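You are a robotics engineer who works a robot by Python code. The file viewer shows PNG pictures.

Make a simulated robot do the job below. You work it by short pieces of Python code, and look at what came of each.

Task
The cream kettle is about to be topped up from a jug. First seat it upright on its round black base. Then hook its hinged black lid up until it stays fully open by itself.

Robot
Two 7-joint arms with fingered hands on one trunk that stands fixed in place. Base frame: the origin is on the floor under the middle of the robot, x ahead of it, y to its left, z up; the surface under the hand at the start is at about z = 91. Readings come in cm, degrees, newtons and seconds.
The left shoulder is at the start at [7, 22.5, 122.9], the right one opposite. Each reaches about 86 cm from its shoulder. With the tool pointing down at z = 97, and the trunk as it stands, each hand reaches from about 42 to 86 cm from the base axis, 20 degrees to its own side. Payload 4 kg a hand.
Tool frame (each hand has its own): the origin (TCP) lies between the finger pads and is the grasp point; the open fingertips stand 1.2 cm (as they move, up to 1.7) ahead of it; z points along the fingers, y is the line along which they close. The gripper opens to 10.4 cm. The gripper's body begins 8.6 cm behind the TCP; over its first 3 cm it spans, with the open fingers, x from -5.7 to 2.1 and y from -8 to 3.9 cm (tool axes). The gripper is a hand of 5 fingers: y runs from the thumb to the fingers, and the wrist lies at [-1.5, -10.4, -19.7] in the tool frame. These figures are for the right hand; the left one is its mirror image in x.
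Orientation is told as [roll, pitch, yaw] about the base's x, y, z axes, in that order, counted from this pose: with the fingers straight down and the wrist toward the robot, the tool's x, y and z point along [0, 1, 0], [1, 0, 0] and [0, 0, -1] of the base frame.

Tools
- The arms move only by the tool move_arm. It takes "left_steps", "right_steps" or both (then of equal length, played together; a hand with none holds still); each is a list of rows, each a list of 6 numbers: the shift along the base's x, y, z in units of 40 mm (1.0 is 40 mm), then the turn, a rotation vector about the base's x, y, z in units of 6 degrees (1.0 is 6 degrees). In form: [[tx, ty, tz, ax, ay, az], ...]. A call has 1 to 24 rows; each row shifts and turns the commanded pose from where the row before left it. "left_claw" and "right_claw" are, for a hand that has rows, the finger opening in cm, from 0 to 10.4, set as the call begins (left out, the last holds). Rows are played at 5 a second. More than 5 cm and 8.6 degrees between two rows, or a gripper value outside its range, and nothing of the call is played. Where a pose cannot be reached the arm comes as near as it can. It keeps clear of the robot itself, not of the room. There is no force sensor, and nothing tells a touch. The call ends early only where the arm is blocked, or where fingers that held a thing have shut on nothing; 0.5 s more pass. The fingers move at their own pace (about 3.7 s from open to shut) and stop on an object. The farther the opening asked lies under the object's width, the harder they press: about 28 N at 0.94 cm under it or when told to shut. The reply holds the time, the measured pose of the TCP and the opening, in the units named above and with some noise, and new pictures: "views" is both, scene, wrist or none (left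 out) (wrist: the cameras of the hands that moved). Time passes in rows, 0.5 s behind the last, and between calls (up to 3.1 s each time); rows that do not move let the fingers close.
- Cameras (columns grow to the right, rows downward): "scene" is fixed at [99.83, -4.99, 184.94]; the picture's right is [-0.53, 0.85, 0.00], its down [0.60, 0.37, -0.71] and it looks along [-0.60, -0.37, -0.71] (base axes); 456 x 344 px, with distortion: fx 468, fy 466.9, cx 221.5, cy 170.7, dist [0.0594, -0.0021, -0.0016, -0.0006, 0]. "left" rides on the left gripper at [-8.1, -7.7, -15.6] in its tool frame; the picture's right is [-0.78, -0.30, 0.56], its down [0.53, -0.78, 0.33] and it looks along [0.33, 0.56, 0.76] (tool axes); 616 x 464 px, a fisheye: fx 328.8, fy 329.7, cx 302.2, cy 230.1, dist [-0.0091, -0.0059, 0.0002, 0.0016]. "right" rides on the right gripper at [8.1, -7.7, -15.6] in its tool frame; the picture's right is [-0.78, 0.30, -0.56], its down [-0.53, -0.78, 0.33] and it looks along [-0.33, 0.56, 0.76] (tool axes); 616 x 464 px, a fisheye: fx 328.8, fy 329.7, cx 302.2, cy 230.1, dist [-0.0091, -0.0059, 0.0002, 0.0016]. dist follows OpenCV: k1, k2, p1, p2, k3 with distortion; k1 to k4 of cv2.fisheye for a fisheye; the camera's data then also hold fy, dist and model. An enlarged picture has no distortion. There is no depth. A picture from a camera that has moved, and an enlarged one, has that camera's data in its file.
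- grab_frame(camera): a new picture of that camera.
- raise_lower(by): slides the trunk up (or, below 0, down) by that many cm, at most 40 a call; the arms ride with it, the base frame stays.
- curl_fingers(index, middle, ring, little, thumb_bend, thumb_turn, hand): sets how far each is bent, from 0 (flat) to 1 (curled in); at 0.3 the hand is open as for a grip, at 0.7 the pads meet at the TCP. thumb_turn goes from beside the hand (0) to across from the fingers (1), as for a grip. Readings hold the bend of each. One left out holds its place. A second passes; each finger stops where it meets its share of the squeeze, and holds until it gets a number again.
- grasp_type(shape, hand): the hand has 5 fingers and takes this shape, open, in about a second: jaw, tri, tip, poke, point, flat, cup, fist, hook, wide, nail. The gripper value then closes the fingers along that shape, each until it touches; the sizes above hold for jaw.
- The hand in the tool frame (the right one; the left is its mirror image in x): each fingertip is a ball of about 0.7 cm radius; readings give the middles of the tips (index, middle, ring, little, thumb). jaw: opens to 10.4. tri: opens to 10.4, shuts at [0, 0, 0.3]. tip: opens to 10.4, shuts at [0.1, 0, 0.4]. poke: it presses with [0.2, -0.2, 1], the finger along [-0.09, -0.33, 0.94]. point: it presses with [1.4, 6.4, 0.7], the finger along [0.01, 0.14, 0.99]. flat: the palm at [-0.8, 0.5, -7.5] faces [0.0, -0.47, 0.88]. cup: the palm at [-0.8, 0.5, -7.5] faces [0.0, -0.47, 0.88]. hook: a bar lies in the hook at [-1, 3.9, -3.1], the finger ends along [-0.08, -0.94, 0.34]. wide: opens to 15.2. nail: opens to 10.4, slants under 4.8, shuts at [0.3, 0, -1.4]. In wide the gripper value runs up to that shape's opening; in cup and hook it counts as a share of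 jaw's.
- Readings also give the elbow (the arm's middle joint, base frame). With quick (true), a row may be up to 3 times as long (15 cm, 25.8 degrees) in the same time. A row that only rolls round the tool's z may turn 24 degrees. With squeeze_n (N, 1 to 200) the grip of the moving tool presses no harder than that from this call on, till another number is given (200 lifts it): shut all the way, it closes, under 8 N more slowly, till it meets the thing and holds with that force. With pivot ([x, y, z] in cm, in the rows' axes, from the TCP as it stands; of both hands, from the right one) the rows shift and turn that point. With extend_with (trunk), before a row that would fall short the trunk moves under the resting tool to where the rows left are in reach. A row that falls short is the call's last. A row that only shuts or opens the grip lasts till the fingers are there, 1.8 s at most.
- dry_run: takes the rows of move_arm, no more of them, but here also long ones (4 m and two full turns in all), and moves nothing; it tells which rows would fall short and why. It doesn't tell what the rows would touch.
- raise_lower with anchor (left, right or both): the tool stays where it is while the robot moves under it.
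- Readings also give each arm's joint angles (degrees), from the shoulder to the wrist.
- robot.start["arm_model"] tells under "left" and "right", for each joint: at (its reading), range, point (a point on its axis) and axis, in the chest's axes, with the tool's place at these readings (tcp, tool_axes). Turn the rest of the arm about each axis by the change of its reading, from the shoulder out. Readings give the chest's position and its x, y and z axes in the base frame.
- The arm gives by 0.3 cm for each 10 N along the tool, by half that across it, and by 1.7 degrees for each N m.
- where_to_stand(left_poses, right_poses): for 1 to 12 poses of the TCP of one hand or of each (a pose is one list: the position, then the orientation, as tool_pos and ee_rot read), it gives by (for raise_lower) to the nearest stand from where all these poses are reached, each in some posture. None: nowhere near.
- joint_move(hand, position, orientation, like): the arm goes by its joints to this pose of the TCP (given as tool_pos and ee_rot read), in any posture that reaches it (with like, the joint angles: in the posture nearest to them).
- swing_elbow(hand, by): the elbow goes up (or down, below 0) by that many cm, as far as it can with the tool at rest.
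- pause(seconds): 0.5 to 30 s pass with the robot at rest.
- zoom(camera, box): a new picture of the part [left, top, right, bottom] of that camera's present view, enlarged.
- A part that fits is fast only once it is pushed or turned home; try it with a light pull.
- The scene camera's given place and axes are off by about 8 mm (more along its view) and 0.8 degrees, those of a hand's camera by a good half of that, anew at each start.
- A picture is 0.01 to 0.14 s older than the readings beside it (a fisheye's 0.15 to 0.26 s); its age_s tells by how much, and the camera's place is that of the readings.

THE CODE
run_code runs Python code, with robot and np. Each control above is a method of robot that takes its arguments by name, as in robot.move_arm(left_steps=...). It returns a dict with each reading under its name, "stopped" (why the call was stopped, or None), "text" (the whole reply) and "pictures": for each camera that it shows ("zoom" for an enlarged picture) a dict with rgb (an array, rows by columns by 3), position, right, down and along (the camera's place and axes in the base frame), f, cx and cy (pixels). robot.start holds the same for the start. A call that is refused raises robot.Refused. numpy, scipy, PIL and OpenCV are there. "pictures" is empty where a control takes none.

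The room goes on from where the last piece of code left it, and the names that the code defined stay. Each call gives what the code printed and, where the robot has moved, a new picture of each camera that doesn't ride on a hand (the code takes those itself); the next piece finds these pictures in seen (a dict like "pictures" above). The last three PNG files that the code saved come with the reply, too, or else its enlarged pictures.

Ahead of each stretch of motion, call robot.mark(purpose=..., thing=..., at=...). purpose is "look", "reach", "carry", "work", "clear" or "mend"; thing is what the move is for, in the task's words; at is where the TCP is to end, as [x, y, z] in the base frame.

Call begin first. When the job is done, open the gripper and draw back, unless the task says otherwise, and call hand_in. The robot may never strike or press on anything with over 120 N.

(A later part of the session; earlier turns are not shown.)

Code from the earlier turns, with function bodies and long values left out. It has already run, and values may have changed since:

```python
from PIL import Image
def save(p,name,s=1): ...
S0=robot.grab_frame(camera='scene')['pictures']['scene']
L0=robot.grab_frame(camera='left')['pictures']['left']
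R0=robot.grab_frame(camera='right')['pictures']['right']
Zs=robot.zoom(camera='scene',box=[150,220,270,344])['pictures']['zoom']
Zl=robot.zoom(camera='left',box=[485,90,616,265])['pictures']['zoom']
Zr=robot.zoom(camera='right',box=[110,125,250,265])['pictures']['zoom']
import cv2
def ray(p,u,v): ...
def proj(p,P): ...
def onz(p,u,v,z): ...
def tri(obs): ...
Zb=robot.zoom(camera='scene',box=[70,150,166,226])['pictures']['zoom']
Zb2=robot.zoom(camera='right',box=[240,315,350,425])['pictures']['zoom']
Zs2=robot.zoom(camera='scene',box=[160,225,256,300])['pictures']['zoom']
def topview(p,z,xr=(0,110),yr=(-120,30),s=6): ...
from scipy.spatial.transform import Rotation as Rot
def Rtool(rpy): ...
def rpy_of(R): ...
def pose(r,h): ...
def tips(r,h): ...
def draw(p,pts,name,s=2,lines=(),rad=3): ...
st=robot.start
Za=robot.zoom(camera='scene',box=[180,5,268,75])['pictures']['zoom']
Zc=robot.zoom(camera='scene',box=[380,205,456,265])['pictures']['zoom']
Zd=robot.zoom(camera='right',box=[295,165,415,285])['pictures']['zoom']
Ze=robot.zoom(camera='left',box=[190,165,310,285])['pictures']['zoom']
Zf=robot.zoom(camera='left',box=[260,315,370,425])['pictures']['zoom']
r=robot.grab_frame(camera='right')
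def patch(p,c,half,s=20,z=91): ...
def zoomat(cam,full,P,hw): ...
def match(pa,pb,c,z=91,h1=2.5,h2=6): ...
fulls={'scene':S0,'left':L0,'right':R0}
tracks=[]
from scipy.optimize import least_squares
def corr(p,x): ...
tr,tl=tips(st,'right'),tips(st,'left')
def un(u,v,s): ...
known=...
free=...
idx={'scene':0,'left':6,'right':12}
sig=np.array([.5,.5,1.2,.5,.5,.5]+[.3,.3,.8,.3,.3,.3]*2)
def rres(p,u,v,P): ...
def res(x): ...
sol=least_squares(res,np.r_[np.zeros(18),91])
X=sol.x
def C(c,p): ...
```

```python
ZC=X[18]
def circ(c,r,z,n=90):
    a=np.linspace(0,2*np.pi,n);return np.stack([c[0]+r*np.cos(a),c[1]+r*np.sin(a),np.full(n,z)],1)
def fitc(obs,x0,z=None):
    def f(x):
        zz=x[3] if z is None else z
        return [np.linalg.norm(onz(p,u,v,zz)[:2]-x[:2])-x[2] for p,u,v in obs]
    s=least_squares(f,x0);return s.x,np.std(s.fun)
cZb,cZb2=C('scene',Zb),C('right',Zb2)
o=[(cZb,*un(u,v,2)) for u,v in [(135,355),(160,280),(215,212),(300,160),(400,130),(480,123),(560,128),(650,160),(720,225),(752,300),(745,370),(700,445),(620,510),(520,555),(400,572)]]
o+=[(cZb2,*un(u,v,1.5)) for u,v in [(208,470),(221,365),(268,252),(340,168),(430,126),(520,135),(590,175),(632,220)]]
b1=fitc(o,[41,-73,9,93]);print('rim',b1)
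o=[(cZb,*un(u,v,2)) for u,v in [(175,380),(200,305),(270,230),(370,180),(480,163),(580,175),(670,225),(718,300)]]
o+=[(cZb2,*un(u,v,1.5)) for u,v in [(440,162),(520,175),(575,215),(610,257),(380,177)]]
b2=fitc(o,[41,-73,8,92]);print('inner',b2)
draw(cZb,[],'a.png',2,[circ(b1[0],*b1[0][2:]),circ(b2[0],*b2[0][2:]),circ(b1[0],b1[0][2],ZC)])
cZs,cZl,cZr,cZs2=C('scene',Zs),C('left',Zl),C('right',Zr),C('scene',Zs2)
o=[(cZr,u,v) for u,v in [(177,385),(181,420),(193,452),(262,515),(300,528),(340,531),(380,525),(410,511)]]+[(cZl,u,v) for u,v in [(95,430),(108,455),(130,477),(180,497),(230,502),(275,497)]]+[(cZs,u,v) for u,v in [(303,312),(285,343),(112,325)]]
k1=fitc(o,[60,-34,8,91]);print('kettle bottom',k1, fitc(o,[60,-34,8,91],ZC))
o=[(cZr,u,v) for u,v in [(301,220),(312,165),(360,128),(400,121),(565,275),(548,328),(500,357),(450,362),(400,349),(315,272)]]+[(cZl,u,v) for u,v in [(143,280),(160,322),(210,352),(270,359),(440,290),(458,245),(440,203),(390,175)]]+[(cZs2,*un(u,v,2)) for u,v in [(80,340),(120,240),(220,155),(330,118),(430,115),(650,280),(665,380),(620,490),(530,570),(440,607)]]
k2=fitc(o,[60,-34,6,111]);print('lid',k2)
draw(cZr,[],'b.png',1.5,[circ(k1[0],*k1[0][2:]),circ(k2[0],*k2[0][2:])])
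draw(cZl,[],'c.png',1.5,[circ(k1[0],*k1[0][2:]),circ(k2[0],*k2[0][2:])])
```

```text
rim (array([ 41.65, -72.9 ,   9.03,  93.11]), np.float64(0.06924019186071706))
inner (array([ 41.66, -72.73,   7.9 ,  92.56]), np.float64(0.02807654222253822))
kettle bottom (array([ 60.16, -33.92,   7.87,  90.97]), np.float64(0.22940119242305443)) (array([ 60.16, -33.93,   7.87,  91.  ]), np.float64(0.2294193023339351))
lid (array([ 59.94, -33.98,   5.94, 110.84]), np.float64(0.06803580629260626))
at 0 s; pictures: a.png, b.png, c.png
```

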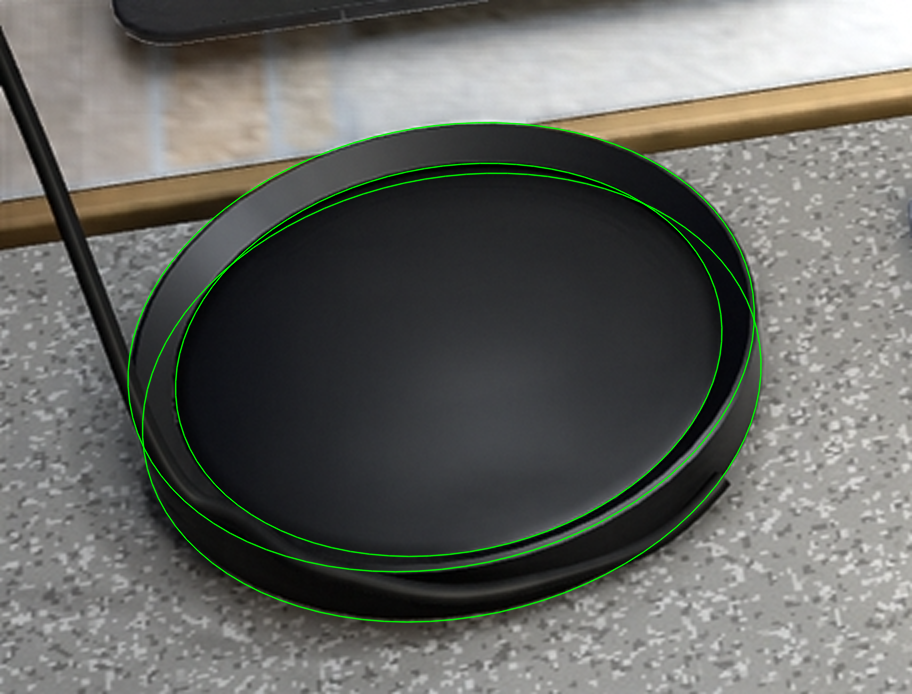

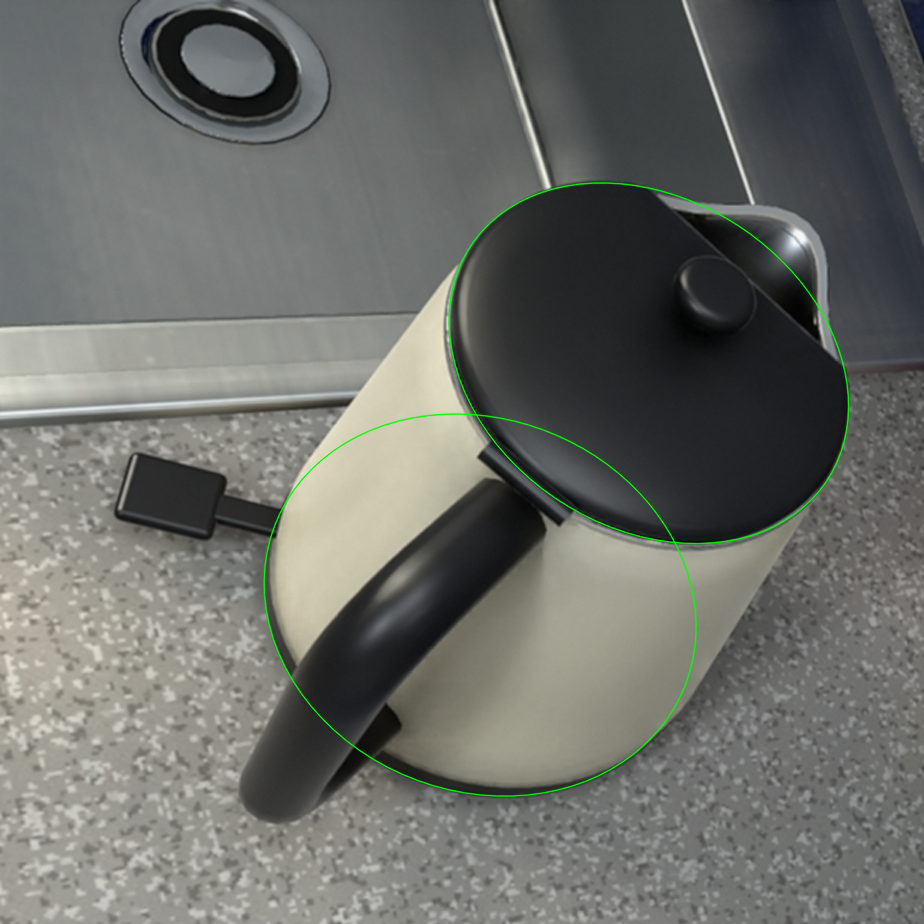

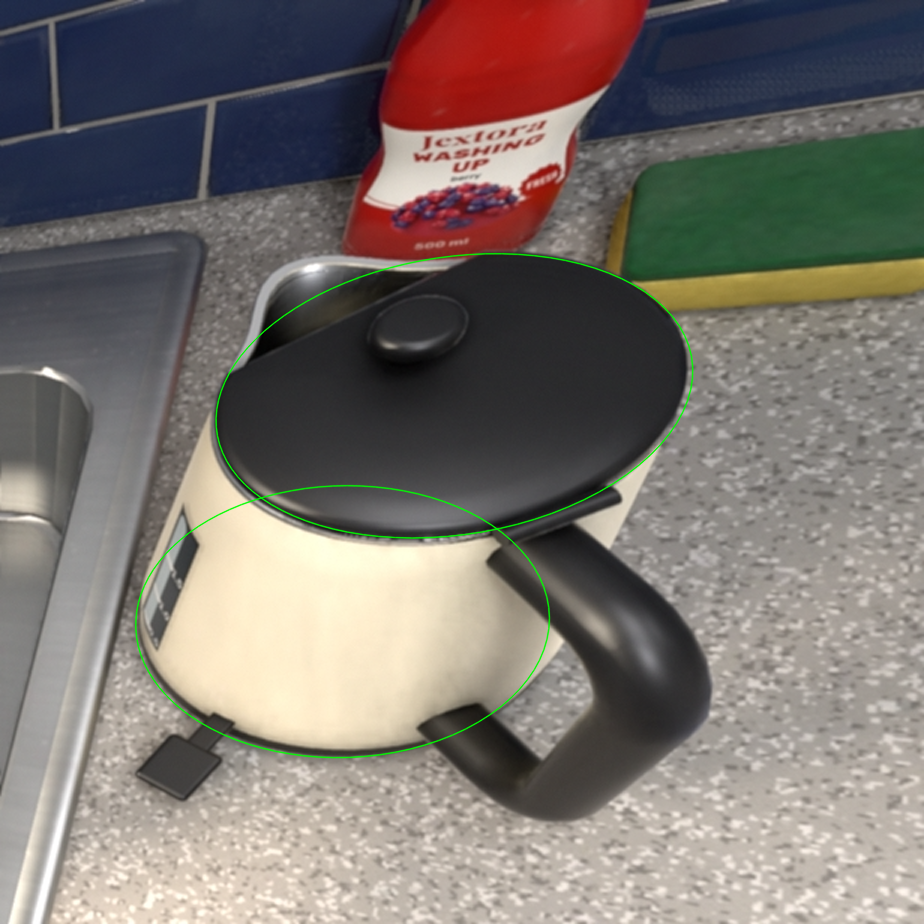

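```python
KC=np.array([59.97,-33.96,0]);ha=np.radians(170.7);hd=np.array([np.cos(ha),np.sin(ha),0])
def plane(p,o,a,b,ar,br,s=40,grid=1):
    A,B=np.meshgrid(np.arange(ar[0],ar[1],1/s),np.arange(br[1],br[0],-1/s))
    P=o+A.ravel()[:,None]*a+B.ravel()[:,None]*b
    uv=proj(p,P).astype(np.float32)
    im=np.ascontiguousarray(cv2.remap(np.asarray(p['rgb']).astype(np.uint8),uv[:,0].reshape(A.shape),uv[:,1].reshape(A.shape),cv2.INTER_CUBIC))
    ov=im.copy()
    for x in range(int(np.ceil(ar[0])),int(ar[1])+1,grid):
        c=int((x-ar[0])*s);cv2.line(ov,(c,0),(c,im.shape[0]),(255,255,0),1)
    for y in range(int(np.ceil(br[0])),int(br[1])+1,grid):
        r=int((br[1]-y)*s);cv2.line(ov,(0,r),(im.shape[1],r),(255,255,0),1)
    im=cv2.addWeighted(im,.75,ov,.25,0)
    for x in range(int(np.ceil(ar[0])),int(ar[1])+1,grid):cv2.putText(im,str(x),(int((x-ar[0])*s)+2,12),0,.4,(255,0,0),1)
    for y in range(int(np.ceil(br[0])),int(br[1])+1,grid):cv2.putText(im,str(y),(2,int((br[1]-y)*s)-2),0,.4,(255,0,0),1)
    return im
ez=np.array([0,0,1.])
Image.fromarray(np.hstack([plane(cZl,KC,hd,ez,(3,16),(92,115)),plane(cZs2,KC,hd,ez,(3,16),(92,115))])).save('a.png')
hp=np.array([KC+hd*r+ez*z for r,z in [(6,109),(11,109),(12,107),(12,98),(11,96),(7,95)]])
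hs=np.cross(ez,hd)
draw(cZr,hp,'b.png',1.5,[hp,hp+hs*1.1,hp-hs*1.1])
Zk=robot.zoom(camera='scene',box=[200,290,260,344])['pictures']['zoom'];save(Zk,'c.png',2)
```

```text
at 0 s; pictures: a.png, b.png, c.png
```

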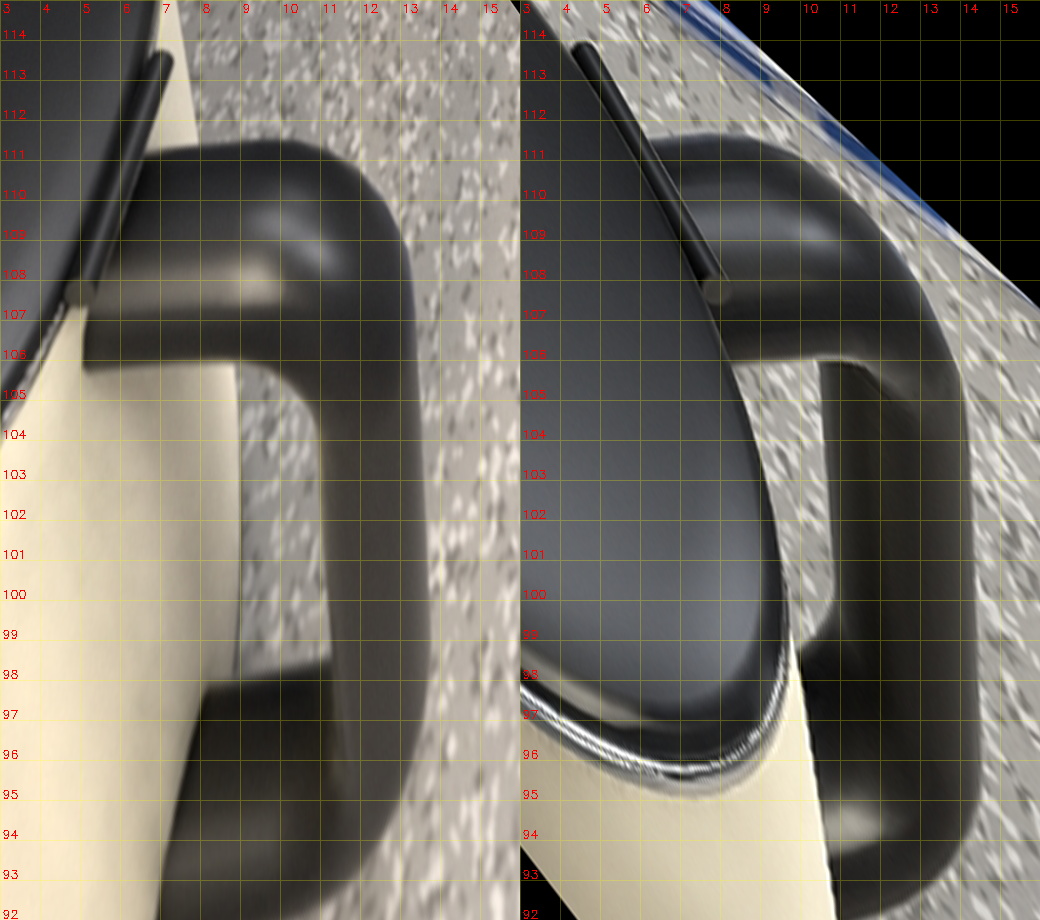

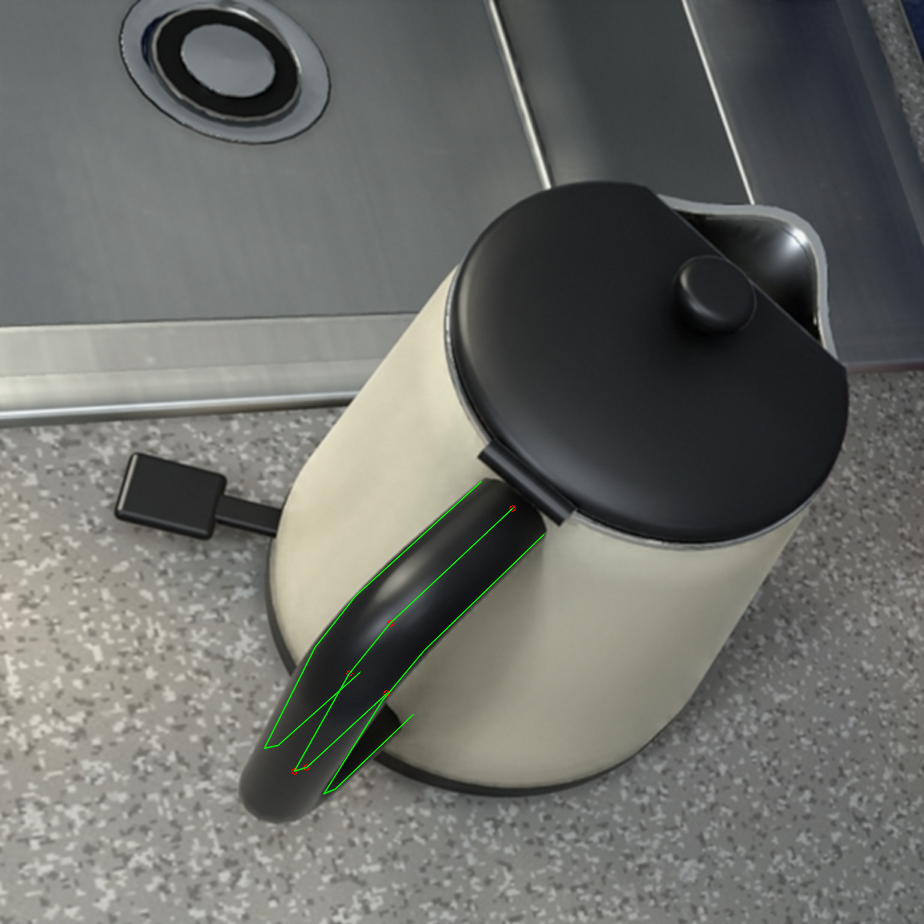

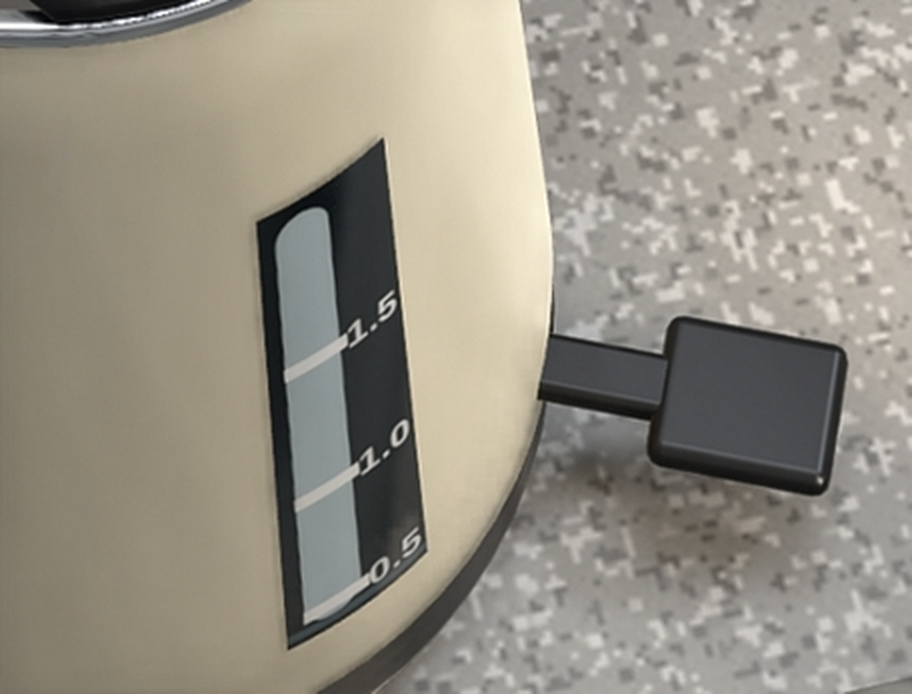

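```python
cZa,cZd=C('scene',Za),C('right',Zd)
p0,Rr=pose(st,'right')
for n,a,b in [('MCP',(520,93),(880,195)),('PIP',(497,381),(360,250)),('DIP',(453,527),(205,315))]:
    P,e=tri([(cZa,*un(*a,2)),(cZd,*un(*b,1.5))]);print(n,Rr.T@(P-p0),e)
P,e=tri([(cZa,*un(741,228,2)),(cZb2,*un(330,520,1.5))]);print('thumb IP',Rr.T@(P-p0),e)
Zh=robot.zoom(camera='right',box=[240,150,616,464])['pictures']['zoom'];save(Zh,'a.png',1.5)
# wall, socket, other things
cS,cR,cL=C('scene',S0),C('right',R0),C('left',L0)
print('wall',onz(cZb2,*un(700,122,1.5),ZC),onz(cZd,*un(95,838,1.5),ZC),onz(cZl,5,152,ZC),onz(cZl,600,62,ZC))
print('plug',tri([(cS,40,87),(cR,438,365)]))
print('bottle top',tri([(cS,64,275),(cR,318,165),(cL,562,28)]))
```

```text
MCP [ 1.04  2.76 -7.91] [0. 0.]
PIP [ 1.64  4.3  -3.66] [0.01 0.01]
DIP [ 1.38  5.16 -1.23] [0.02 0.02]
thumb IP [ 0.97 -5.38 -1.94] [0. 0.]
wall [ 54.97 -79.73  90.94] [ 65.49 -69.04  90.94] [ 94.79 -39.83  90.94] [ 69.23 -65.72  90.94]
plug (array([ 46.24, -85.25, 121.85]), array([0.77, 0.77]))
bottle top (array([ 75.68, -51.61, 112.89]), array([0.1 , 0.22, 0.22]))
at 0 s; pictures: a.png
```

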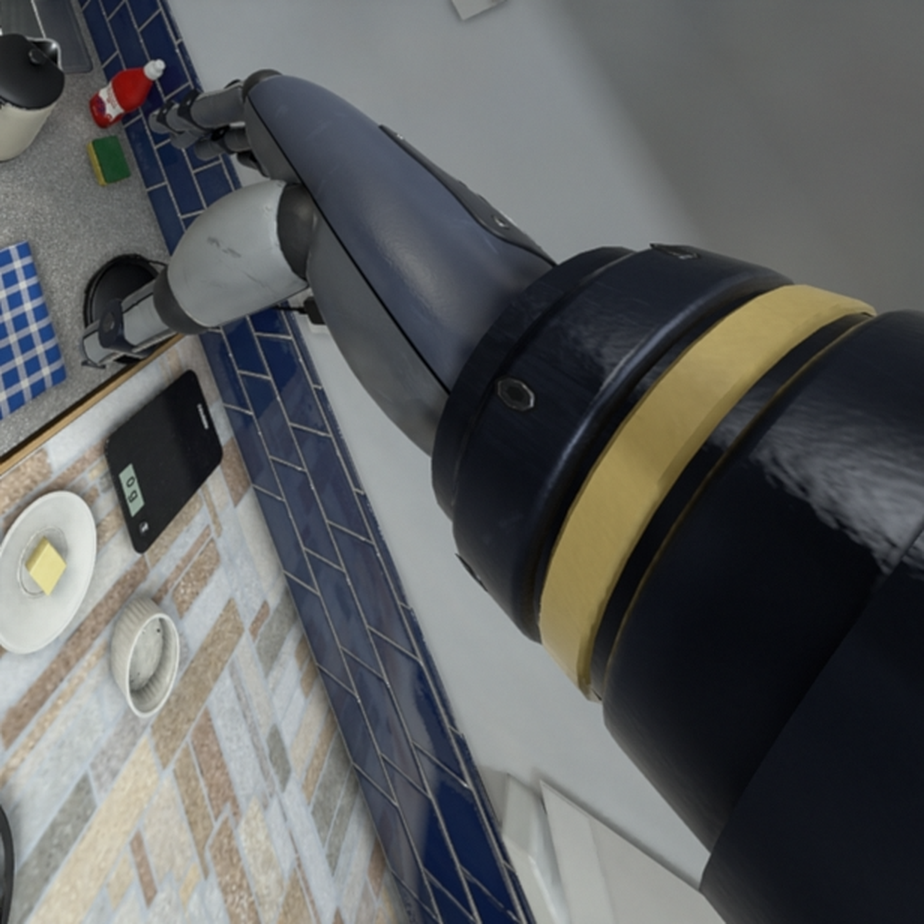

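```python
from scipy.spatial.transform import Slerp
AM=st['arm_model']['right']
def fk(q,ch=np.array([0,0,122.84])):
    T=np.eye(4);pts=[]
    for i in range(7):
        a=np.array(AM['axis'][i]);p=np.array(AM['point'][i]);R=Rot.from_rotvec(a/np.linalg.norm(a)*np.radians(q[i]-AM['at'][i])).as_matrix()
        pts.append(T[:3,:3]@p+T[:3,3]+ch)
        M=np.eye(4);M[:3,:3]=R;M[:3,3]=p-R@p;T=T@M
    return T[:3,:3]@AM['tcp']+T[:3,3]+ch,T[:3,:3]@np.array(AM['tool_axes']).T,np.array(pts)
def hv(d):return np.array([np.cos(np.radians(d)),np.sin(np.radians(d)),0])
def grasp_pose(kc,head,alpha,z,bar=(0.6,-6.0),back=0):
    R=np.stack([ez,hv(head-alpha),hv(head-alpha+90)],1)
    H=np.array([kc[0],kc[1],z])-hv(head)*(12.3+back)
    return H-R@np.array([0,bar[0],bar[1]]),R
def rows_of(ps):
    out=[]
    for (a,Ra),(b,Rb) in zip(ps[:-1],ps[1:]):
        out.append(list((b-a)/4)+list(np.degrees(Rot.from_matrix(Rb@Ra.T).as_rotvec())/6))
    return [[float(v) for v in r] for r in out]
def lin(A,B,n):
    s=Slerp([0,1],Rot.from_matrix([A[1],B[1]]))
    return [(A[0]+(B[0]-A[0])*t,s(t).as_matrix()) for t in np.linspace(0,1,n+1)[1:]]
BC=np.array([41.66,-72.8,0])
cur=pose(st,'right')
for al in (90,105):
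    pre=grasp_pose(KC,-9.3,al,106,back=8);g=grasp_pose(KC,-9.3,al,105);up=grasp_pose(KC,-9.3,al,111)
    pl=grasp_pose(BC,35,al,111);pl2=grasp_pose(BC,35,al,106.5);bk=grasp_pose(BC,35,al,106.5,back=7)
    ps=[cur]+lin(cur,pre,8)+[g,up]+lin(up,pl,6)+[pl2,bk]
    d=robot.dry_run(right_steps=rows_of(ps));print(al,g[0],rpy_of(g[1]),d['text'])
```

```text
90 [ 53.85 -32.35 105.  ] [ 90.    0.  -99.3] right hand would fall short: row 4, 5, 6, 7, 8, 9, 10, 11, 12, 13 (row 4: joint 4 at its end (1 is at the shoulder); short by 2.8 cm and 10.0 degrees; another posture of the arm reaches the last pose; with extend_with the robot looks for a place from which the rows are in reach)
right fingertips at the last pose, as now bent (base frame): [[33.8, -84.4, 107.1], [34.0, -84.5, 105.4], [33.6, -84.7, 103.7], [32.0, -85.6, 102.2], [27.0, -74.9, 106.5]]
105 [ 53.55 -33.89 105.  ] [  90.     0.  -114.3] right hand would fall short: row 4, 5, 6, 7, 8, 9, 10, 11, 12, 13 (row 4: joint 4 at its end (1 is at the shoulder); short by 4.0 cm and 14.0 degrees; another posture of the arm reaches the last pose; with extend_with the robot looks for a place from which the rows are in reach)
right fingertips at the last pose, as now bent (base frame): [[33.5, -86.6, 107.1], [33.6, -86.6, 105.4], [33.2, -86.8, 103.7], [31.4, -87.2, 102.2], [29.4, -75.6, 106.5]]
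at 0 s; pictures: scene
```

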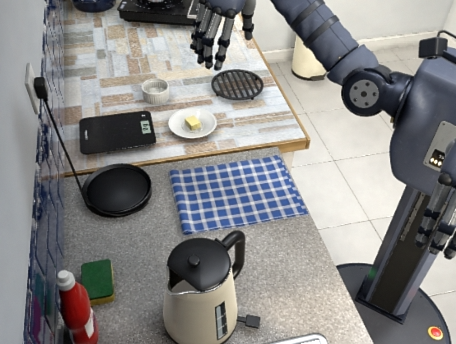

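```python
lo,hi=np.array(AM['range']).T
q0=np.array(AM['at'])
def swivel(pts):
    S,E,W=pts[1],pts[3],pts[5];n=(W-S)/np.linalg.norm(W-S)
    u=ez-n*n[2];u/=np.linalg.norm(u);v=np.cross(n,u)
    return np.degrees(np.arctan2((E-S)@v,(E-S)@u))
def ik(P,sw,qi,chz=122.84):
    def f(q):
        p,R,pts=fk(q,np.array([0,0,chz]))
        return np.r_[p-P[0],np.degrees(Rot.from_matrix(R@P[1].T).as_rotvec())*.3,((swivel(pts)-sw+180)%360-180)*.1]
    s=least_squares(f,np.clip(qi,lo+.1,hi-.1),bounds=(lo,hi),max_nfev=40);return s.x,s.cost
print(swivel(fk(q0)[2]))
rng=np.random.default_rng(0)
def sols(P,chz=122.84,sws=(0,30,60,90,120,150)):
    for sw in sws:
        found=[]
        for qi in ([40,60,0,100,120,-90,0],[40,60,0,100,-60,90,0],[40,60,0,100,60,90,100],[40,60,0,100,-100,-90,0],[40,60,0,100,0,-90,-100],[40,60,0,100,0,90,-100]):
            q,c=ik(P,sw,np.array(qi,float),chz)
            if c<1e-3 and not any(np.abs(q-f).max()<3 for f in found):
                found.append(q);print('  sw',sw,np.round(q),np.round(fk(q,np.array([0,0,chz]))[2][[3,5]]).tolist())
al=95
for n,P in [('g',grasp_pose(KC,-9.3,al,105)),('place',grasp_pose(BC,35,al,106.5))]:
    print(n);sols(P)
```

```text
101.01653682486344
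g
  sw 120 [ 28.  43. -55. 118. 135. 110.  -7.] [[20.0, -44.0, 101.0], [37.0, -18.0, 103.0]]
  sw 150 [  9.  24. -27. 118. 118.  89. -23.] [[14.0, -35.0, 93.0], [37.0, -18.0, 103.0]]
  sw 150 [  9.  24. -27. 118. -62. -89. 157.] [[14.0, -35.0, 93.0], [37.0, -18.0, 103.0]]
place
  sw 0 [-36. 102. -53.  58. 101.  80. 131.] [[11.0, -55.0, 127.0], [14.0, -77.0, 105.0]]
  sw 0 [-36. 102. -53.  58. -79. -80. -49.] [[11.0, -55.0, 127.0], [14.0, -77.0, 105.0]]
  sw 30 [  43.   99. -105.   58. -106.  -66.  -48.] [[4.0, -55.0, 125.0], [14.0, -77.0, 105.0]]
  sw 60 [ 100.  107. -134.   58. -136.  -53.  -39.] [[-1.0, -54.0, 120.0], [14.0, -77.0, 105.0]]
  sw 90 [-53.  63.  47.  58.   6.  46. 158.] [[-3.0, -53.0, 114.0], [14.0, -77.0, 105.0]]
  sw 120 [-31.  55.  55.  58. 147. -50.  -2.] [[-1.0, -50.0, 107.0], [14.0, -77.0, 105.0]]
  sw 150 [-12.  48.  67.  58. 114. -61.   9.] [[3.0, -48.0, 102.0], [14.0, -77.0, 105.0]]
  sw 150 [ -12.   48.   67.   58.  -66.   61. -171.] [[3.0, -48.0, 102.0], [14.0, -77.0, 105.0]]
at 0 s; pictures: none, as the robot has not moved
```

```python
def wrap(a):return (a+180)%360-180
def ikfree(P,sw,qi,chz=122.84):
    def f(q):
        p,R,pts=fk(q,np.array([0,0,chz]))
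        return np.r_[p-P[0],np.degrees(Rot.from_matrix(R@P[1].T).as_rotvec())*.3,wrap(swivel(pts)-sw)*.1]
    s=least_squares(f,qi,method='lm',max_nfev=200);return s.x,s.cost
def sweep(P,chz=122.84):
    q=np.array([28,43,-55,118,135,110,-7.])
    for sw in range(165,-16,-15):
        q,c=ikfree(P,sw,q,chz);q=wrap(q)
        w=q[4:] if q[5]<0 else wrap(np.array([q[4]+180,-q[5],q[6]+180]))
        print('  ',sw,np.round(q[:4]),np.round(w),round(c,3),np.round(fk(q,np.array([0,0,chz]))[2][3]))
for n,P in [('g',grasp_pose(KC,-9.3,95,105)),('pre',grasp_pose(KC,-9.3,95,106,back=7)),('place',grasp_pose(BC,35,95,106.5))]:
    print(n);sweep(P)
```

```text
g
   165 [  4.  12. -17. 118.] [-68. -77. 151.] 0.0 [ 11. -29.  91.]
   150 [  9.  24. -27. 118.] [-62. -89. 157.] 0.0 [ 14. -35.  93.]
   135 [ 17.  34. -39. 118.] [ -54. -100.  164.] 0.0 [ 17. -40.  96.]
   120 [ 28.  43. -55. 118.] [ -45. -110.  173.] 0.0 [ 20. -44. 101.]
   105 [ 44.  48. -75. 118.] [ -33. -119. -176.] 0.0 [ 24. -46. 106.]
   90 [ 63.  49. -97. 118.] [ -19. -124. -162.] 0.0 [ 28. -46. 112.]
   75 [  81.   45. -118.  118.] [  -2. -127. -146.] 0.0 [ 31. -45. 118.]
   60 [  94.   38. -135.  118.] [  14. -125. -130.] 0.0 [ 34. -42. 123.]
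   45 [ 103.   28. -149.  118.] [  29. -121. -115.] 0.0 [ 36. -37. 128.]
   30 [ 109.   17. -159.  118.] [  42. -113. -103.] 0.0 [ 38. -31. 132.]
   15 [ 113.    5. -168.  118.] [  52. -103.  -94.] 0.0 [ 38. -25. 134.]
   0 [ 114.   -8. -176.  118.] [ 60. -92. -86.] 0.0 [ 38. -18. 135.]
   -15 [114. -20. 175. 118.] [ 67. -80. -80.] 0.0 [ 36. -11. 134.]
pre
   165 [ -5.  15. -21. 131.] [-72. -82. 150.] 0.0 [  6. -30.  91.]
   150 [  1.  27. -31. 131.] [-67. -96. 155.] 0.0 [  9. -36.  93.]
   135 [ 10.  37. -43. 131.] [ -60. -108.  161.] 0.0 [ 13. -41.  97.]
   120 [ 24.  46. -59. 131.] [ -51. -120.  170.] 0.0 [ 18. -45. 101.]
   105 [ 43.  51. -80. 131.] [ -39. -129. -178.] 0.0 [ 22. -47. 107.]
   90 [  64.   50. -103.  131.] [ -22. -137. -162.] 0.0 [ 27. -47. 112.]
   75 [  82.   45. -124.  131.] [  -1. -139. -141.] 0.0 [ 31. -45. 118.]
   60 [  95.   36. -139.  131.] [  20. -137. -120.] 0.0 [ 34. -41. 124.]
   45 [ 104.   25. -151.  131.] [  37. -130. -103.] 0.0 [ 37. -36. 128.]
   30 [ 109.   13. -160.  131.] [  50. -121.  -91.] 0.0 [ 38. -29. 132.]
   15 [ 113.    1. -167.  131.] [  59. -109.  -82.] 0.0 [ 38. -22. 134.]
   0 [ 115.  -13. -174.  131.] [ 66. -97. -75.] 0.0 [ 37. -15. 135.]
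   -15 [116. -26. 179. 131.] [ 71. -84. -70.] 0.0 [ 35.  -8. 134.]
place
   165 [ 178.  135. -107.   58.] [100. -68.  12.] 0.0 [  7. -47. 101.]
   150 [ 168.  132. -113.   58.] [114. -61.   9.] 0.0 [  3. -48. 102.]
   135 [ 158.  129. -119.   58.] [130. -55.   5.] 0.0 [  1. -49. 104.]
   120 [ 149.  125. -125.   58.] [147. -50.  -2.] 0.0 [ -1. -50. 107.]
   105 [ 138.  121. -129.   58.] [166. -47. -11.] 0.0 [ -3. -52. 110.]
   90 [ 127.  117. -133.   58.] [-174.  -46.  -22.] 0.0 [ -3. -53. 114.]
   75 [ 115.  112. -135.   58.] [-154.  -49.  -31.] 0.0 [ -2. -54. 117.]
   60 [ 100.  107. -134.   58.] [-136.  -53.  -39.] 0.0 [ -1. -54. 120.]
   45 [  78.  102. -126.   58.] [-120.  -59.  -45.] 0.0 [  1. -55. 123.]
   30 [  43.   99. -105.   58.] [-105.  -66.  -48.] 0.0 [  4. -55. 125.]
   15 [ -3.  99. -73.  58.] [-92. -73. -49.] 0.0 [  8. -55. 126.]
   0 [-36. 102. -53.  58.] [-79. -80. -49.] 0.0 [ 11. -55. 127.]
   -15 [-57. 107. -46.  58.] [-66. -87. -47.] 0.0 [ 15. -54. 126.]
at 0 s; pictures: none, as the robot has not moved
```

```python
print({k:v for k,v in d.items() if k not in('text','pictures')})
def sweep(P,chz=122.84,q=(10,30,-20,100,135,90,-7.),sws=range(165,59,-15)):
    q=np.array(q,float)
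    for sw in sws:
        q,c=ikfree(P,sw,q,chz);q=wrap(q)
        w=q[4:] if q[5]>0 else wrap(np.array([q[4]+180,-q[5],q[6]+180]))
        print('  ',sw,np.round(q[:4]),np.round(w),round(c,3),np.round(fk(q,np.array([0,0,chz]))[2][3]))
for chz in (132,137):
  for n,P in [('pre',grasp_pose(KC,-9.3,90,105,back=5)),('g',grasp_pose(KC,-9.3,90,105)),('mid',grasp_pose((KC+BC)/2,10,90,110)),('place25',grasp_pose(BC,25,90,106.5))]:
    print(chz,n);sweep(P,chz)
```

```text
{'stopped': None, 'right hand would fall short': 'row 4, 5, 6, 7, 8, 9, 10, 11, 12, 13 (row 4: joint 4 at its end (1 is at the shoulder); short by 4.0 cm and 14.0 degrees; another posture of the arm reaches the last pose; with extend_with the robot looks for a place from which the rows are in reach)', 'right fingertips at the last pose, as now bent (base frame)': [[33.5, -86.6, 107.1], [33.6, -86.6, 105.4], [33.2, -86.8, 103.7], [31.4, -87.2, 102.2], [29.4, -75.6, 106.5]]}
132 pre
   165 [-11.  14. -19. 115.] [103.  70. -11.] 0.0 [  3. -30. 100.]
   150 [ -6.  26. -30. 115.] [110.  83.  -7.] 0.0 [  6. -36. 102.]
   135 [  3.  36. -43. 115.] [117.  95.  -1.] 0.0 [ 10. -41. 105.]
   120 [ 15.  43. -59. 115.] [126. 106.   6.] 0.0 [ 15. -44. 108.]
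   105 [ 32.  48. -79. 115.] [137. 115.  15.] 0.0 [ 20. -46. 112.]
   90 [  50.   48. -102.  115.] [150. 123.  27.] 0.0 [ 25. -46. 116.]
   75 [  66.   43. -122.  115.] [166. 128.  42.] 0.0 [ 30. -44. 121.]
   60 [  78.   35. -138.  115.] [-176.  129.   58.] 0.0 [ 34. -40. 125.]
132 g
   165 [ -3.  12. -17. 108.] [106.  67. -12.] 0.0 [  7. -29. 100.]
   150 [  1.  23. -27. 108.] [113.  78.  -8.] 0.0 [  9. -35. 101.]
   135 [  9.  33. -40. 108.] [120.  89.  -2.] 0.0 [ 13. -39. 104.]
   120 [ 20.  41. -56. 108.] [129. 100.   5.] 0.0 [ 17. -43. 108.]
   105 [ 34.  46. -76. 108.] [140. 109.  14.] 0.0 [ 21. -45. 112.]
   90 [ 51.  46. -97. 108.] [153. 115.  25.] 0.0 [ 26. -45. 117.]
   75 [  67.   43. -118.  108.] [167. 120.  39.] 0.0 [ 30. -44. 121.]
   60 [  79.   36. -135.  108.] [-177.  121.   53.] 0.0 [ 34. -41. 126.]
132 mid
   165 [-12.   5.  48. 115.] [-129.   25. -126.] 0.0 [  2. -27. 100.]
   150 [-20.  13.  41. 115.] [-147.   16.  -99.] 0.0 [ -3. -31. 102.]
   135 [-28.  23.  34. 115.] [171.  13. -47.] 0.0 [ -6. -36. 105.]
   120 [-36.  34.  29. 115.] [137.  19.  -5.] 0.0 [ -7. -42. 109.]
   105 [-43.  44.  25. 115.] [126.  29.  16.] 0.0 [ -7. -46. 114.]
   90 [-51.  56.  23. 115.] [123.  40.  29.] 0.0 [ -6. -50. 119.]
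   75 [-61.  67.  23. 115.] [123.  51.  39.] 0.0 [ -3. -53. 124.]
   60 [-80.  78.  32. 115.] [126.  62.  47.] 0.0 [  2. -55. 129.]
132 place25
   165 [-3. 36. 73. 56.] [ -77.   64. -179.] 0.0 [  6. -44. 107.]
   150 [-11.  39.  64.  56.] [-62.  57. 178.] 0.0 [  3. -45. 108.]
   135 [-19.  42.  56.  56.] [-46.  51. 173.] 0.0 [  0. -46. 110.]
   120 [-27.  47.  48.  56.] [-28.  47. 165.] 0.0 [ -2. -47. 112.]
   105 [-34.  52.  40.  56.] [ -8.  44. 155.] 0.0 [ -3. -49. 115.]
   90 [-41.  57.  32.  56.] [ 13.  45. 145.] 0.0 [ -3. -51. 118.]
   75 [-47.  63.  25.  56.] [ 32.  47. 135.] 0.0 [ -2. -52. 121.]
   60 [-53.  69.  17.  56.] [ 50.  52. 128.] 0.0 [ -1. -54. 124.]
137 pre
   165 [-12.  14. -20. 106.] [99. 69. -1.] 0.0 [  2. -30. 105.]
   150 [ -6.  24. -31. 106.] [107.  81.   2.] 0.0 [  5. -35. 107.]
   135 [  2.  34. -45. 106.] [115.  93.   7.] 0.0 [  9. -40. 109.]
   120 [ 14.  41. -61. 106.] [125. 103.  13.] 0.0 [ 14. -43. 112.]
   105 [ 29.  44. -81. 106.] [136. 113.  21.] 0.0 [ 19. -44. 115.]
   90 [  45.   44. -102.  106.] [149. 120.  32.] 0.0 [ 24. -44. 119.]
   75 [  60.   40. -121.  106.] [165. 125.  46.] 0.0 [ 29. -42. 123.]
   60 [  71.   33. -137.  106.] [-178.  126.   61.] 0.0 [ 33. -39. 126.]
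137 g
   165 [ -4.  12. -17.  99.] [101.  65.  -2.] 0.0 [  7. -29. 105.]
   150 [  0.  22. -29.  99.] [109.  76.   1.] 0.0 [  9. -34. 106.]
   135 [  8.  31. -42.  99.] [118.  87.   6.] 0.0 [ 12. -38. 108.]
   120 [ 18.  38. -58.  99.] [127.  97.  12.] 0.0 [ 16. -41. 112.]
   105 [ 31.  42. -77.  99.] [138. 106.  20.] 0.0 [ 21. -43. 115.]
   90 [ 46.  43. -97.  99.] [151. 113.  30.] 0.0 [ 25. -43. 119.]
   75 [  60.   39. -117.   99.] [165. 117.  42.] 0.0 [ 30. -42. 123.]
   60 [  72.   33. -133.   99.] [-179.  118.   56.] 0.0 [ 34. -39. 127.]
137 mid
   165 [-12.   3.  47. 108.] [-111.   20. -146.] 0.0 [  1. -25. 105.]
   150 [-20.  11.  38. 108.] [-127.    9. -122.] 0.0 [ -3. -30. 106.]
   135 [-27.  21.  31. 108.] [137.   7. -17.] 0.0 [ -5. -35. 109.]
   120 [-33.  31.  24. 108.] [112.  18.  17.] 0.0 [ -7. -40. 113.]
   105 [-39.  42.  18. 108.] [110.  29.  29.] 0.0 [ -7. -45. 117.]
   90 [-43.  54.  12. 108.] [112.  41.  36.] 0.0 [ -5. -49. 122.]
   75 [-47.  65.   6. 108.] [116.  52.  43.] 0.0 [ -2. -53. 126.]
   60 [-48.  77.  -2. 108.] [120.  63.  50.] 0.0 [  3. -55. 131.]
137 place25
   165 [-1. 38. 71. 44.] [-73.  65. 169.] 0.0 [  7. -44. 112.]
   150 [-8. 40. 61. 44.] [-58.  60. 167.] 0.0 [  5. -45. 113.]
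   135 [-14.  43.  51.  44.] [-41.  56. 162.] 0.0 [  3. -46. 114.]
   120 [-19.  47.  41.  44.] [-24.  53. 156.] 0.0 [  1. -47. 116.]
   105 [-24.  51.  31.  44.] [ -6.  51. 149.] 0.0 [  0. -49. 118.]
   90 [-28.  56.  20.  44.] [ 13.  51. 142.] 0.0 [  0. -50. 120.]
   75 [-31.  61.   8.  44.] [ 31.  54. 135.] 0.0 [  1. -52. 123.]
   60 [-31.  67.  -5.  44.] [ 48.  57. 129.] 0.0 [  2. -53. 125.]
at 0 s; pictures: none, as the robot has not moved
```

```python
wn=hv(-45);wd=wn@np.array([54.97,-79.73,0])
def onwall(p,u,v,off=0):
    o,d=ray(p,u,v);return o+d*(wd-off-wn@o)/(wn@d)
print('bracket',onwall(cR,537,134),onwall(cR,610,65),'plug',onwall(cS,40,87,1),onwall(cR,438,365,1))
TIP=np.array([1.4,6.3,0.0])
def lidR(head,beta,lean): return Rot.from_rotvec(hv(head)*np.radians(-lean)).as_matrix()@Rtool([0,beta,head])
def lidpose(head,beta,lean,s,z):
    R=lidR(head,beta,lean);return BC+hv(head)*s+ez*z-R@TIP,R
for n,P in [('lid0',lidpose(20,48,20,5,111)),('lid1',lidpose(20,48,20,-7,122))]:
    print(n,P[0]+P[1]@np.array([-1.5,-10.4,-19.7]));sweep(P,135,q=q0,sws=range(60,170,15))
chz=134.84
qs,c=ikfree(cur,101,q0,chz);print(qs,c)
pre=grasp_pose(KC,-9.3,92,105,back=7)
qp,c=ikfree(pre,135,np.array([2,34,-45,106,115,93,7.]),chz);print(qp,c)
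path=[fk(qs+(qp-qs)*t,np.array([0,0,chz])) for t in np.linspace(0,1,9)]
for p in path:print(p[0],rpy_of(p[1]),p[2][3],p[2][5])
```

```text
bracket [ 69.48 -65.22 151.2 ] [ 71.88 -62.82 167.25] plug [ 43.29 -90.   119.18] [ 46.86 -86.42 120.12]
lid0 [ 47.55 -64.24 136.04]
   60 [-53. 114.  29.  57.] [-86.  74. 148.] 0.0 [ 20. -52. 142.]
   75 [-65. 109.  54.  57.] [-99.  81. 148.] 0.0 [ 19. -53. 139.]
   90 [-87. 107.  87.  57.] [-112.   88.  146.] 0.0 [ 18. -54. 136.]
   105 [-109.  109.  122.   57.] [-125.   95.  142.] 0.0 [ 19. -53. 132.]
   120 [-123.  113.  148.   57.] [-139.  100.  137.] 0.0 [ 20. -52. 129.]
   135 [-129.  120.  167.   57.] [-153.  104.  131.] 0.0 [ 21. -51. 126.]
   150 [-130.  127. -179.   57.] [-168.  107.  124.] 0.0 [ 23. -49. 124.]
   165 [-129.  133. -167.   57.] [176. 107. 116.] 0.0 [ 26. -47. 123.]
lid1 [ 36.28 -68.34 147.04]
   60 [ -3. 116. -16.  66.] [-80.  78. 137.] 0.0 [ 10. -52. 149.]
   75 [  1. 109.  -7.  66.] [-93.  86. 138.] 0.0 [  9. -54. 145.]
   90 [  1. 101.   6.  66.] [-105.   95.  137.] 0.0 [  9. -55. 141.]
   105 [-30.  93.  49.  66.] [-118.  102.  133.] 0.0 [ 10. -55. 137.]
   120 [-131.   97.  162.   66.] [-132.  109.  128.] 0.0 [ 12. -55. 134.]
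   135 [-137.  105. -179.   66.] [-147.  115.  122.] 0.0 [ 14. -54. 130.]
   150 [-134.  112. -169.   66.] [-163.  119.  113.] 0.0 [ 17. -53. 128.]
   165 [-129.  120. -160.   66.] [180. 120. 103.] 0.0 [ 21. -51. 126.]
[ 43.31 112.35  -4.4  114.28 111.28 -83.24  20.96] 6.761895314919203e-29
[  1.66  35.36 -46.31 112.25 115.43  98.32   3.46] 6.85926231230036e-28
[ 35.69 -42.31 140.88] [-0.   0.1 -0.1] [ -0.08 -53.06 145.25] [ 25.28 -43.8  160.62]
[ 44.45 -37.11 137.55] [ 14.31 -12.23   7.68] [  4.24 -54.74 141.54] [ 31.24 -45.28 153.65]
[ 50.99 -32.23 135.25] [ 30.3  -25.14   6.3 ] [  7.91 -55.46 136.98] [ 35.96 -45.21 145.53]
[ 55.7  -29.02 133.33] [ 50.15 -34.83  -5.57] [ 10.7  -55.19 131.81] [ 39.08 -43.58 136.79]
[ 58.77 -27.98 130.73] [ 72.63 -37.08 -26.04] [ 12.47 -53.94 126.31] [ 40.41 -40.46 127.99]
[ 59.97 -28.78 126.51] [ 90.45 -30.82 -47.75] [ 13.16 -51.76 120.8 ] [ 39.92 -36.02 119.74]
[ 58.74 -30.43 120.33] [ 98.71 -19.59 -66.44] [ 12.77 -48.71 115.58] [ 37.75 -30.48 112.61]
[ 54.48 -31.67 112.7 ] [ 97.93  -8.02 -83.58] [ 11.38 -44.89 110.94] [ 34.18 -24.14 107.08]
[ 46.92 -31.43 105.  ] [  90.     0.  -101.3] [  9.17 -40.41 107.16] [ 29.63 -17.32 103.5 ]
at 0 s; pictures: none, as the robot has not moved
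```

```python
g=grasp_pose(KC,-9.3,92,105)
robot.mark(purpose='reach',thing='cream kettle',at=[float(v) for v in g[0]])
r=robot.raise_lower(by=12,anchor='both');print(r['text'])
r=robot.grasp_type(shape='hook',hand='right');print(r['text'])
R1=robot.grab_frame(camera='right')['pictures']['right'];save(R1,'a.png',1.5)
Za1=robot.zoom(camera='scene',box=[170,0,280,84])['pictures']['zoom'];draw(C('scene',Za1),tips(r,'right'),'b.png')
Zd1=robot.zoom(camera='right',box=[230,160,430,360])['pictures']['zoom'];draw(C('right',Zd1),tips(r,'right'),'c.png',1.5)
```

```text
t: 2.5
left_tool_pos: [50.86, -1.56, 137.19]
left_ee_rot: [0.0, 0.0, 0.0]
left_gripper_width: 10.36
left_shape: jaw
left_bend: [0.3, 0.3, 0.3, 0.3, 0.3, 0.97]
left_fingertips: [[-0.6, 5.81, 0.34], [1.1, 5.9, 0.5], [2.83, 6.03, 0.01], [4.3, 5.67, -1.87], [0.01, -5.91, 0.16]]
left_joint angles: [116.6, 16.2, -81.8, 95.8, -99.4, 96.1, -101.6]
left_elbow: [35.84, 29.73, 149.57]
right_tool_pos: [35.7, -42.31, 140.89]
right_ee_rot: [0.0, 0.1, -0.1]
right_gripper_width: 10.37
right_shape: jaw
right_bend: [0.3, 0.3, 0.3, 0.3, 0.3, 0.97]
right_fingertips: [[0.56, 5.77, 0.34], [-1.17, 5.91, 0.33], [-2.81, 5.91, 0.05], [-4.34, 5.61, -1.89], [0.06, -5.86, 0.23]]
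right_joint angles: [43.1, 97.8, 6.4, 114.6, 102.4, -98.1, 25.5]
right_elbow: [5.34, -55.3, 139.46]
trunk travel left (down, up): [-84.4, 9.6]
chest position: [-0.13, -0.02, 134.85]
chest axes: [[1.0, 0.0, 0.0], [0.0, 1.0, 0.0002], [0.0, -0.0002, 1.0]]
t: 4.1
left_tool_pos: [50.87, -1.58, 137.23]
left_ee_rot: [0.0, 0.0, -0.1]
left_gripper_width: 10.36
left_shape: jaw
left_bend: [0.3, 0.3, 0.3, 0.3, 0.3, 0.97]
left_fingertips: [[-0.6, 5.81, 0.34], [1.1, 5.9, 0.5], [2.83, 6.03, 0.01], [4.3, 5.67, -1.87], [0.01, -5.91, 0.16]]
left_joint angles: [116.6, 16.2, -81.8, 95.7, -99.4, 96.2, -101.6]
left_elbow: [35.54, 29.55, 149.34]
right_tool_pos: [35.7, -42.32, 140.92]
right_ee_rot: [0.0, 0.1, -0.1]
right_gripper_width: 4.01
right_shape: hook
right_bend: [0.55, 0.48, 0.56, 0.64, 0.77, 0.13]
right_fingertips: [[0.82, 3.63, -1.39], [-1.06, 4.14, -0.71], [-2.91, 3.15, -1.47], [-4.81, 2.33, -2.9], [4.97, 4.92, -4.3]]
right_joint angles: [43.1, 97.8, 6.4, 114.6, 102.4, -98.0, 25.5]
right_elbow: [5.31, -55.69, 139.88]
trunk travel left (down, up): [-84.4, 9.6]
chest position: [-0.12, -0.02, 134.85]
chest axes: [[1.0, 0.0, -0.0001], [0.0, 1.0, 0.0002], [0.0001, -0.0002, 1.0]]
at 4 s; pictures: scene, a.png, b.png, c.png
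```

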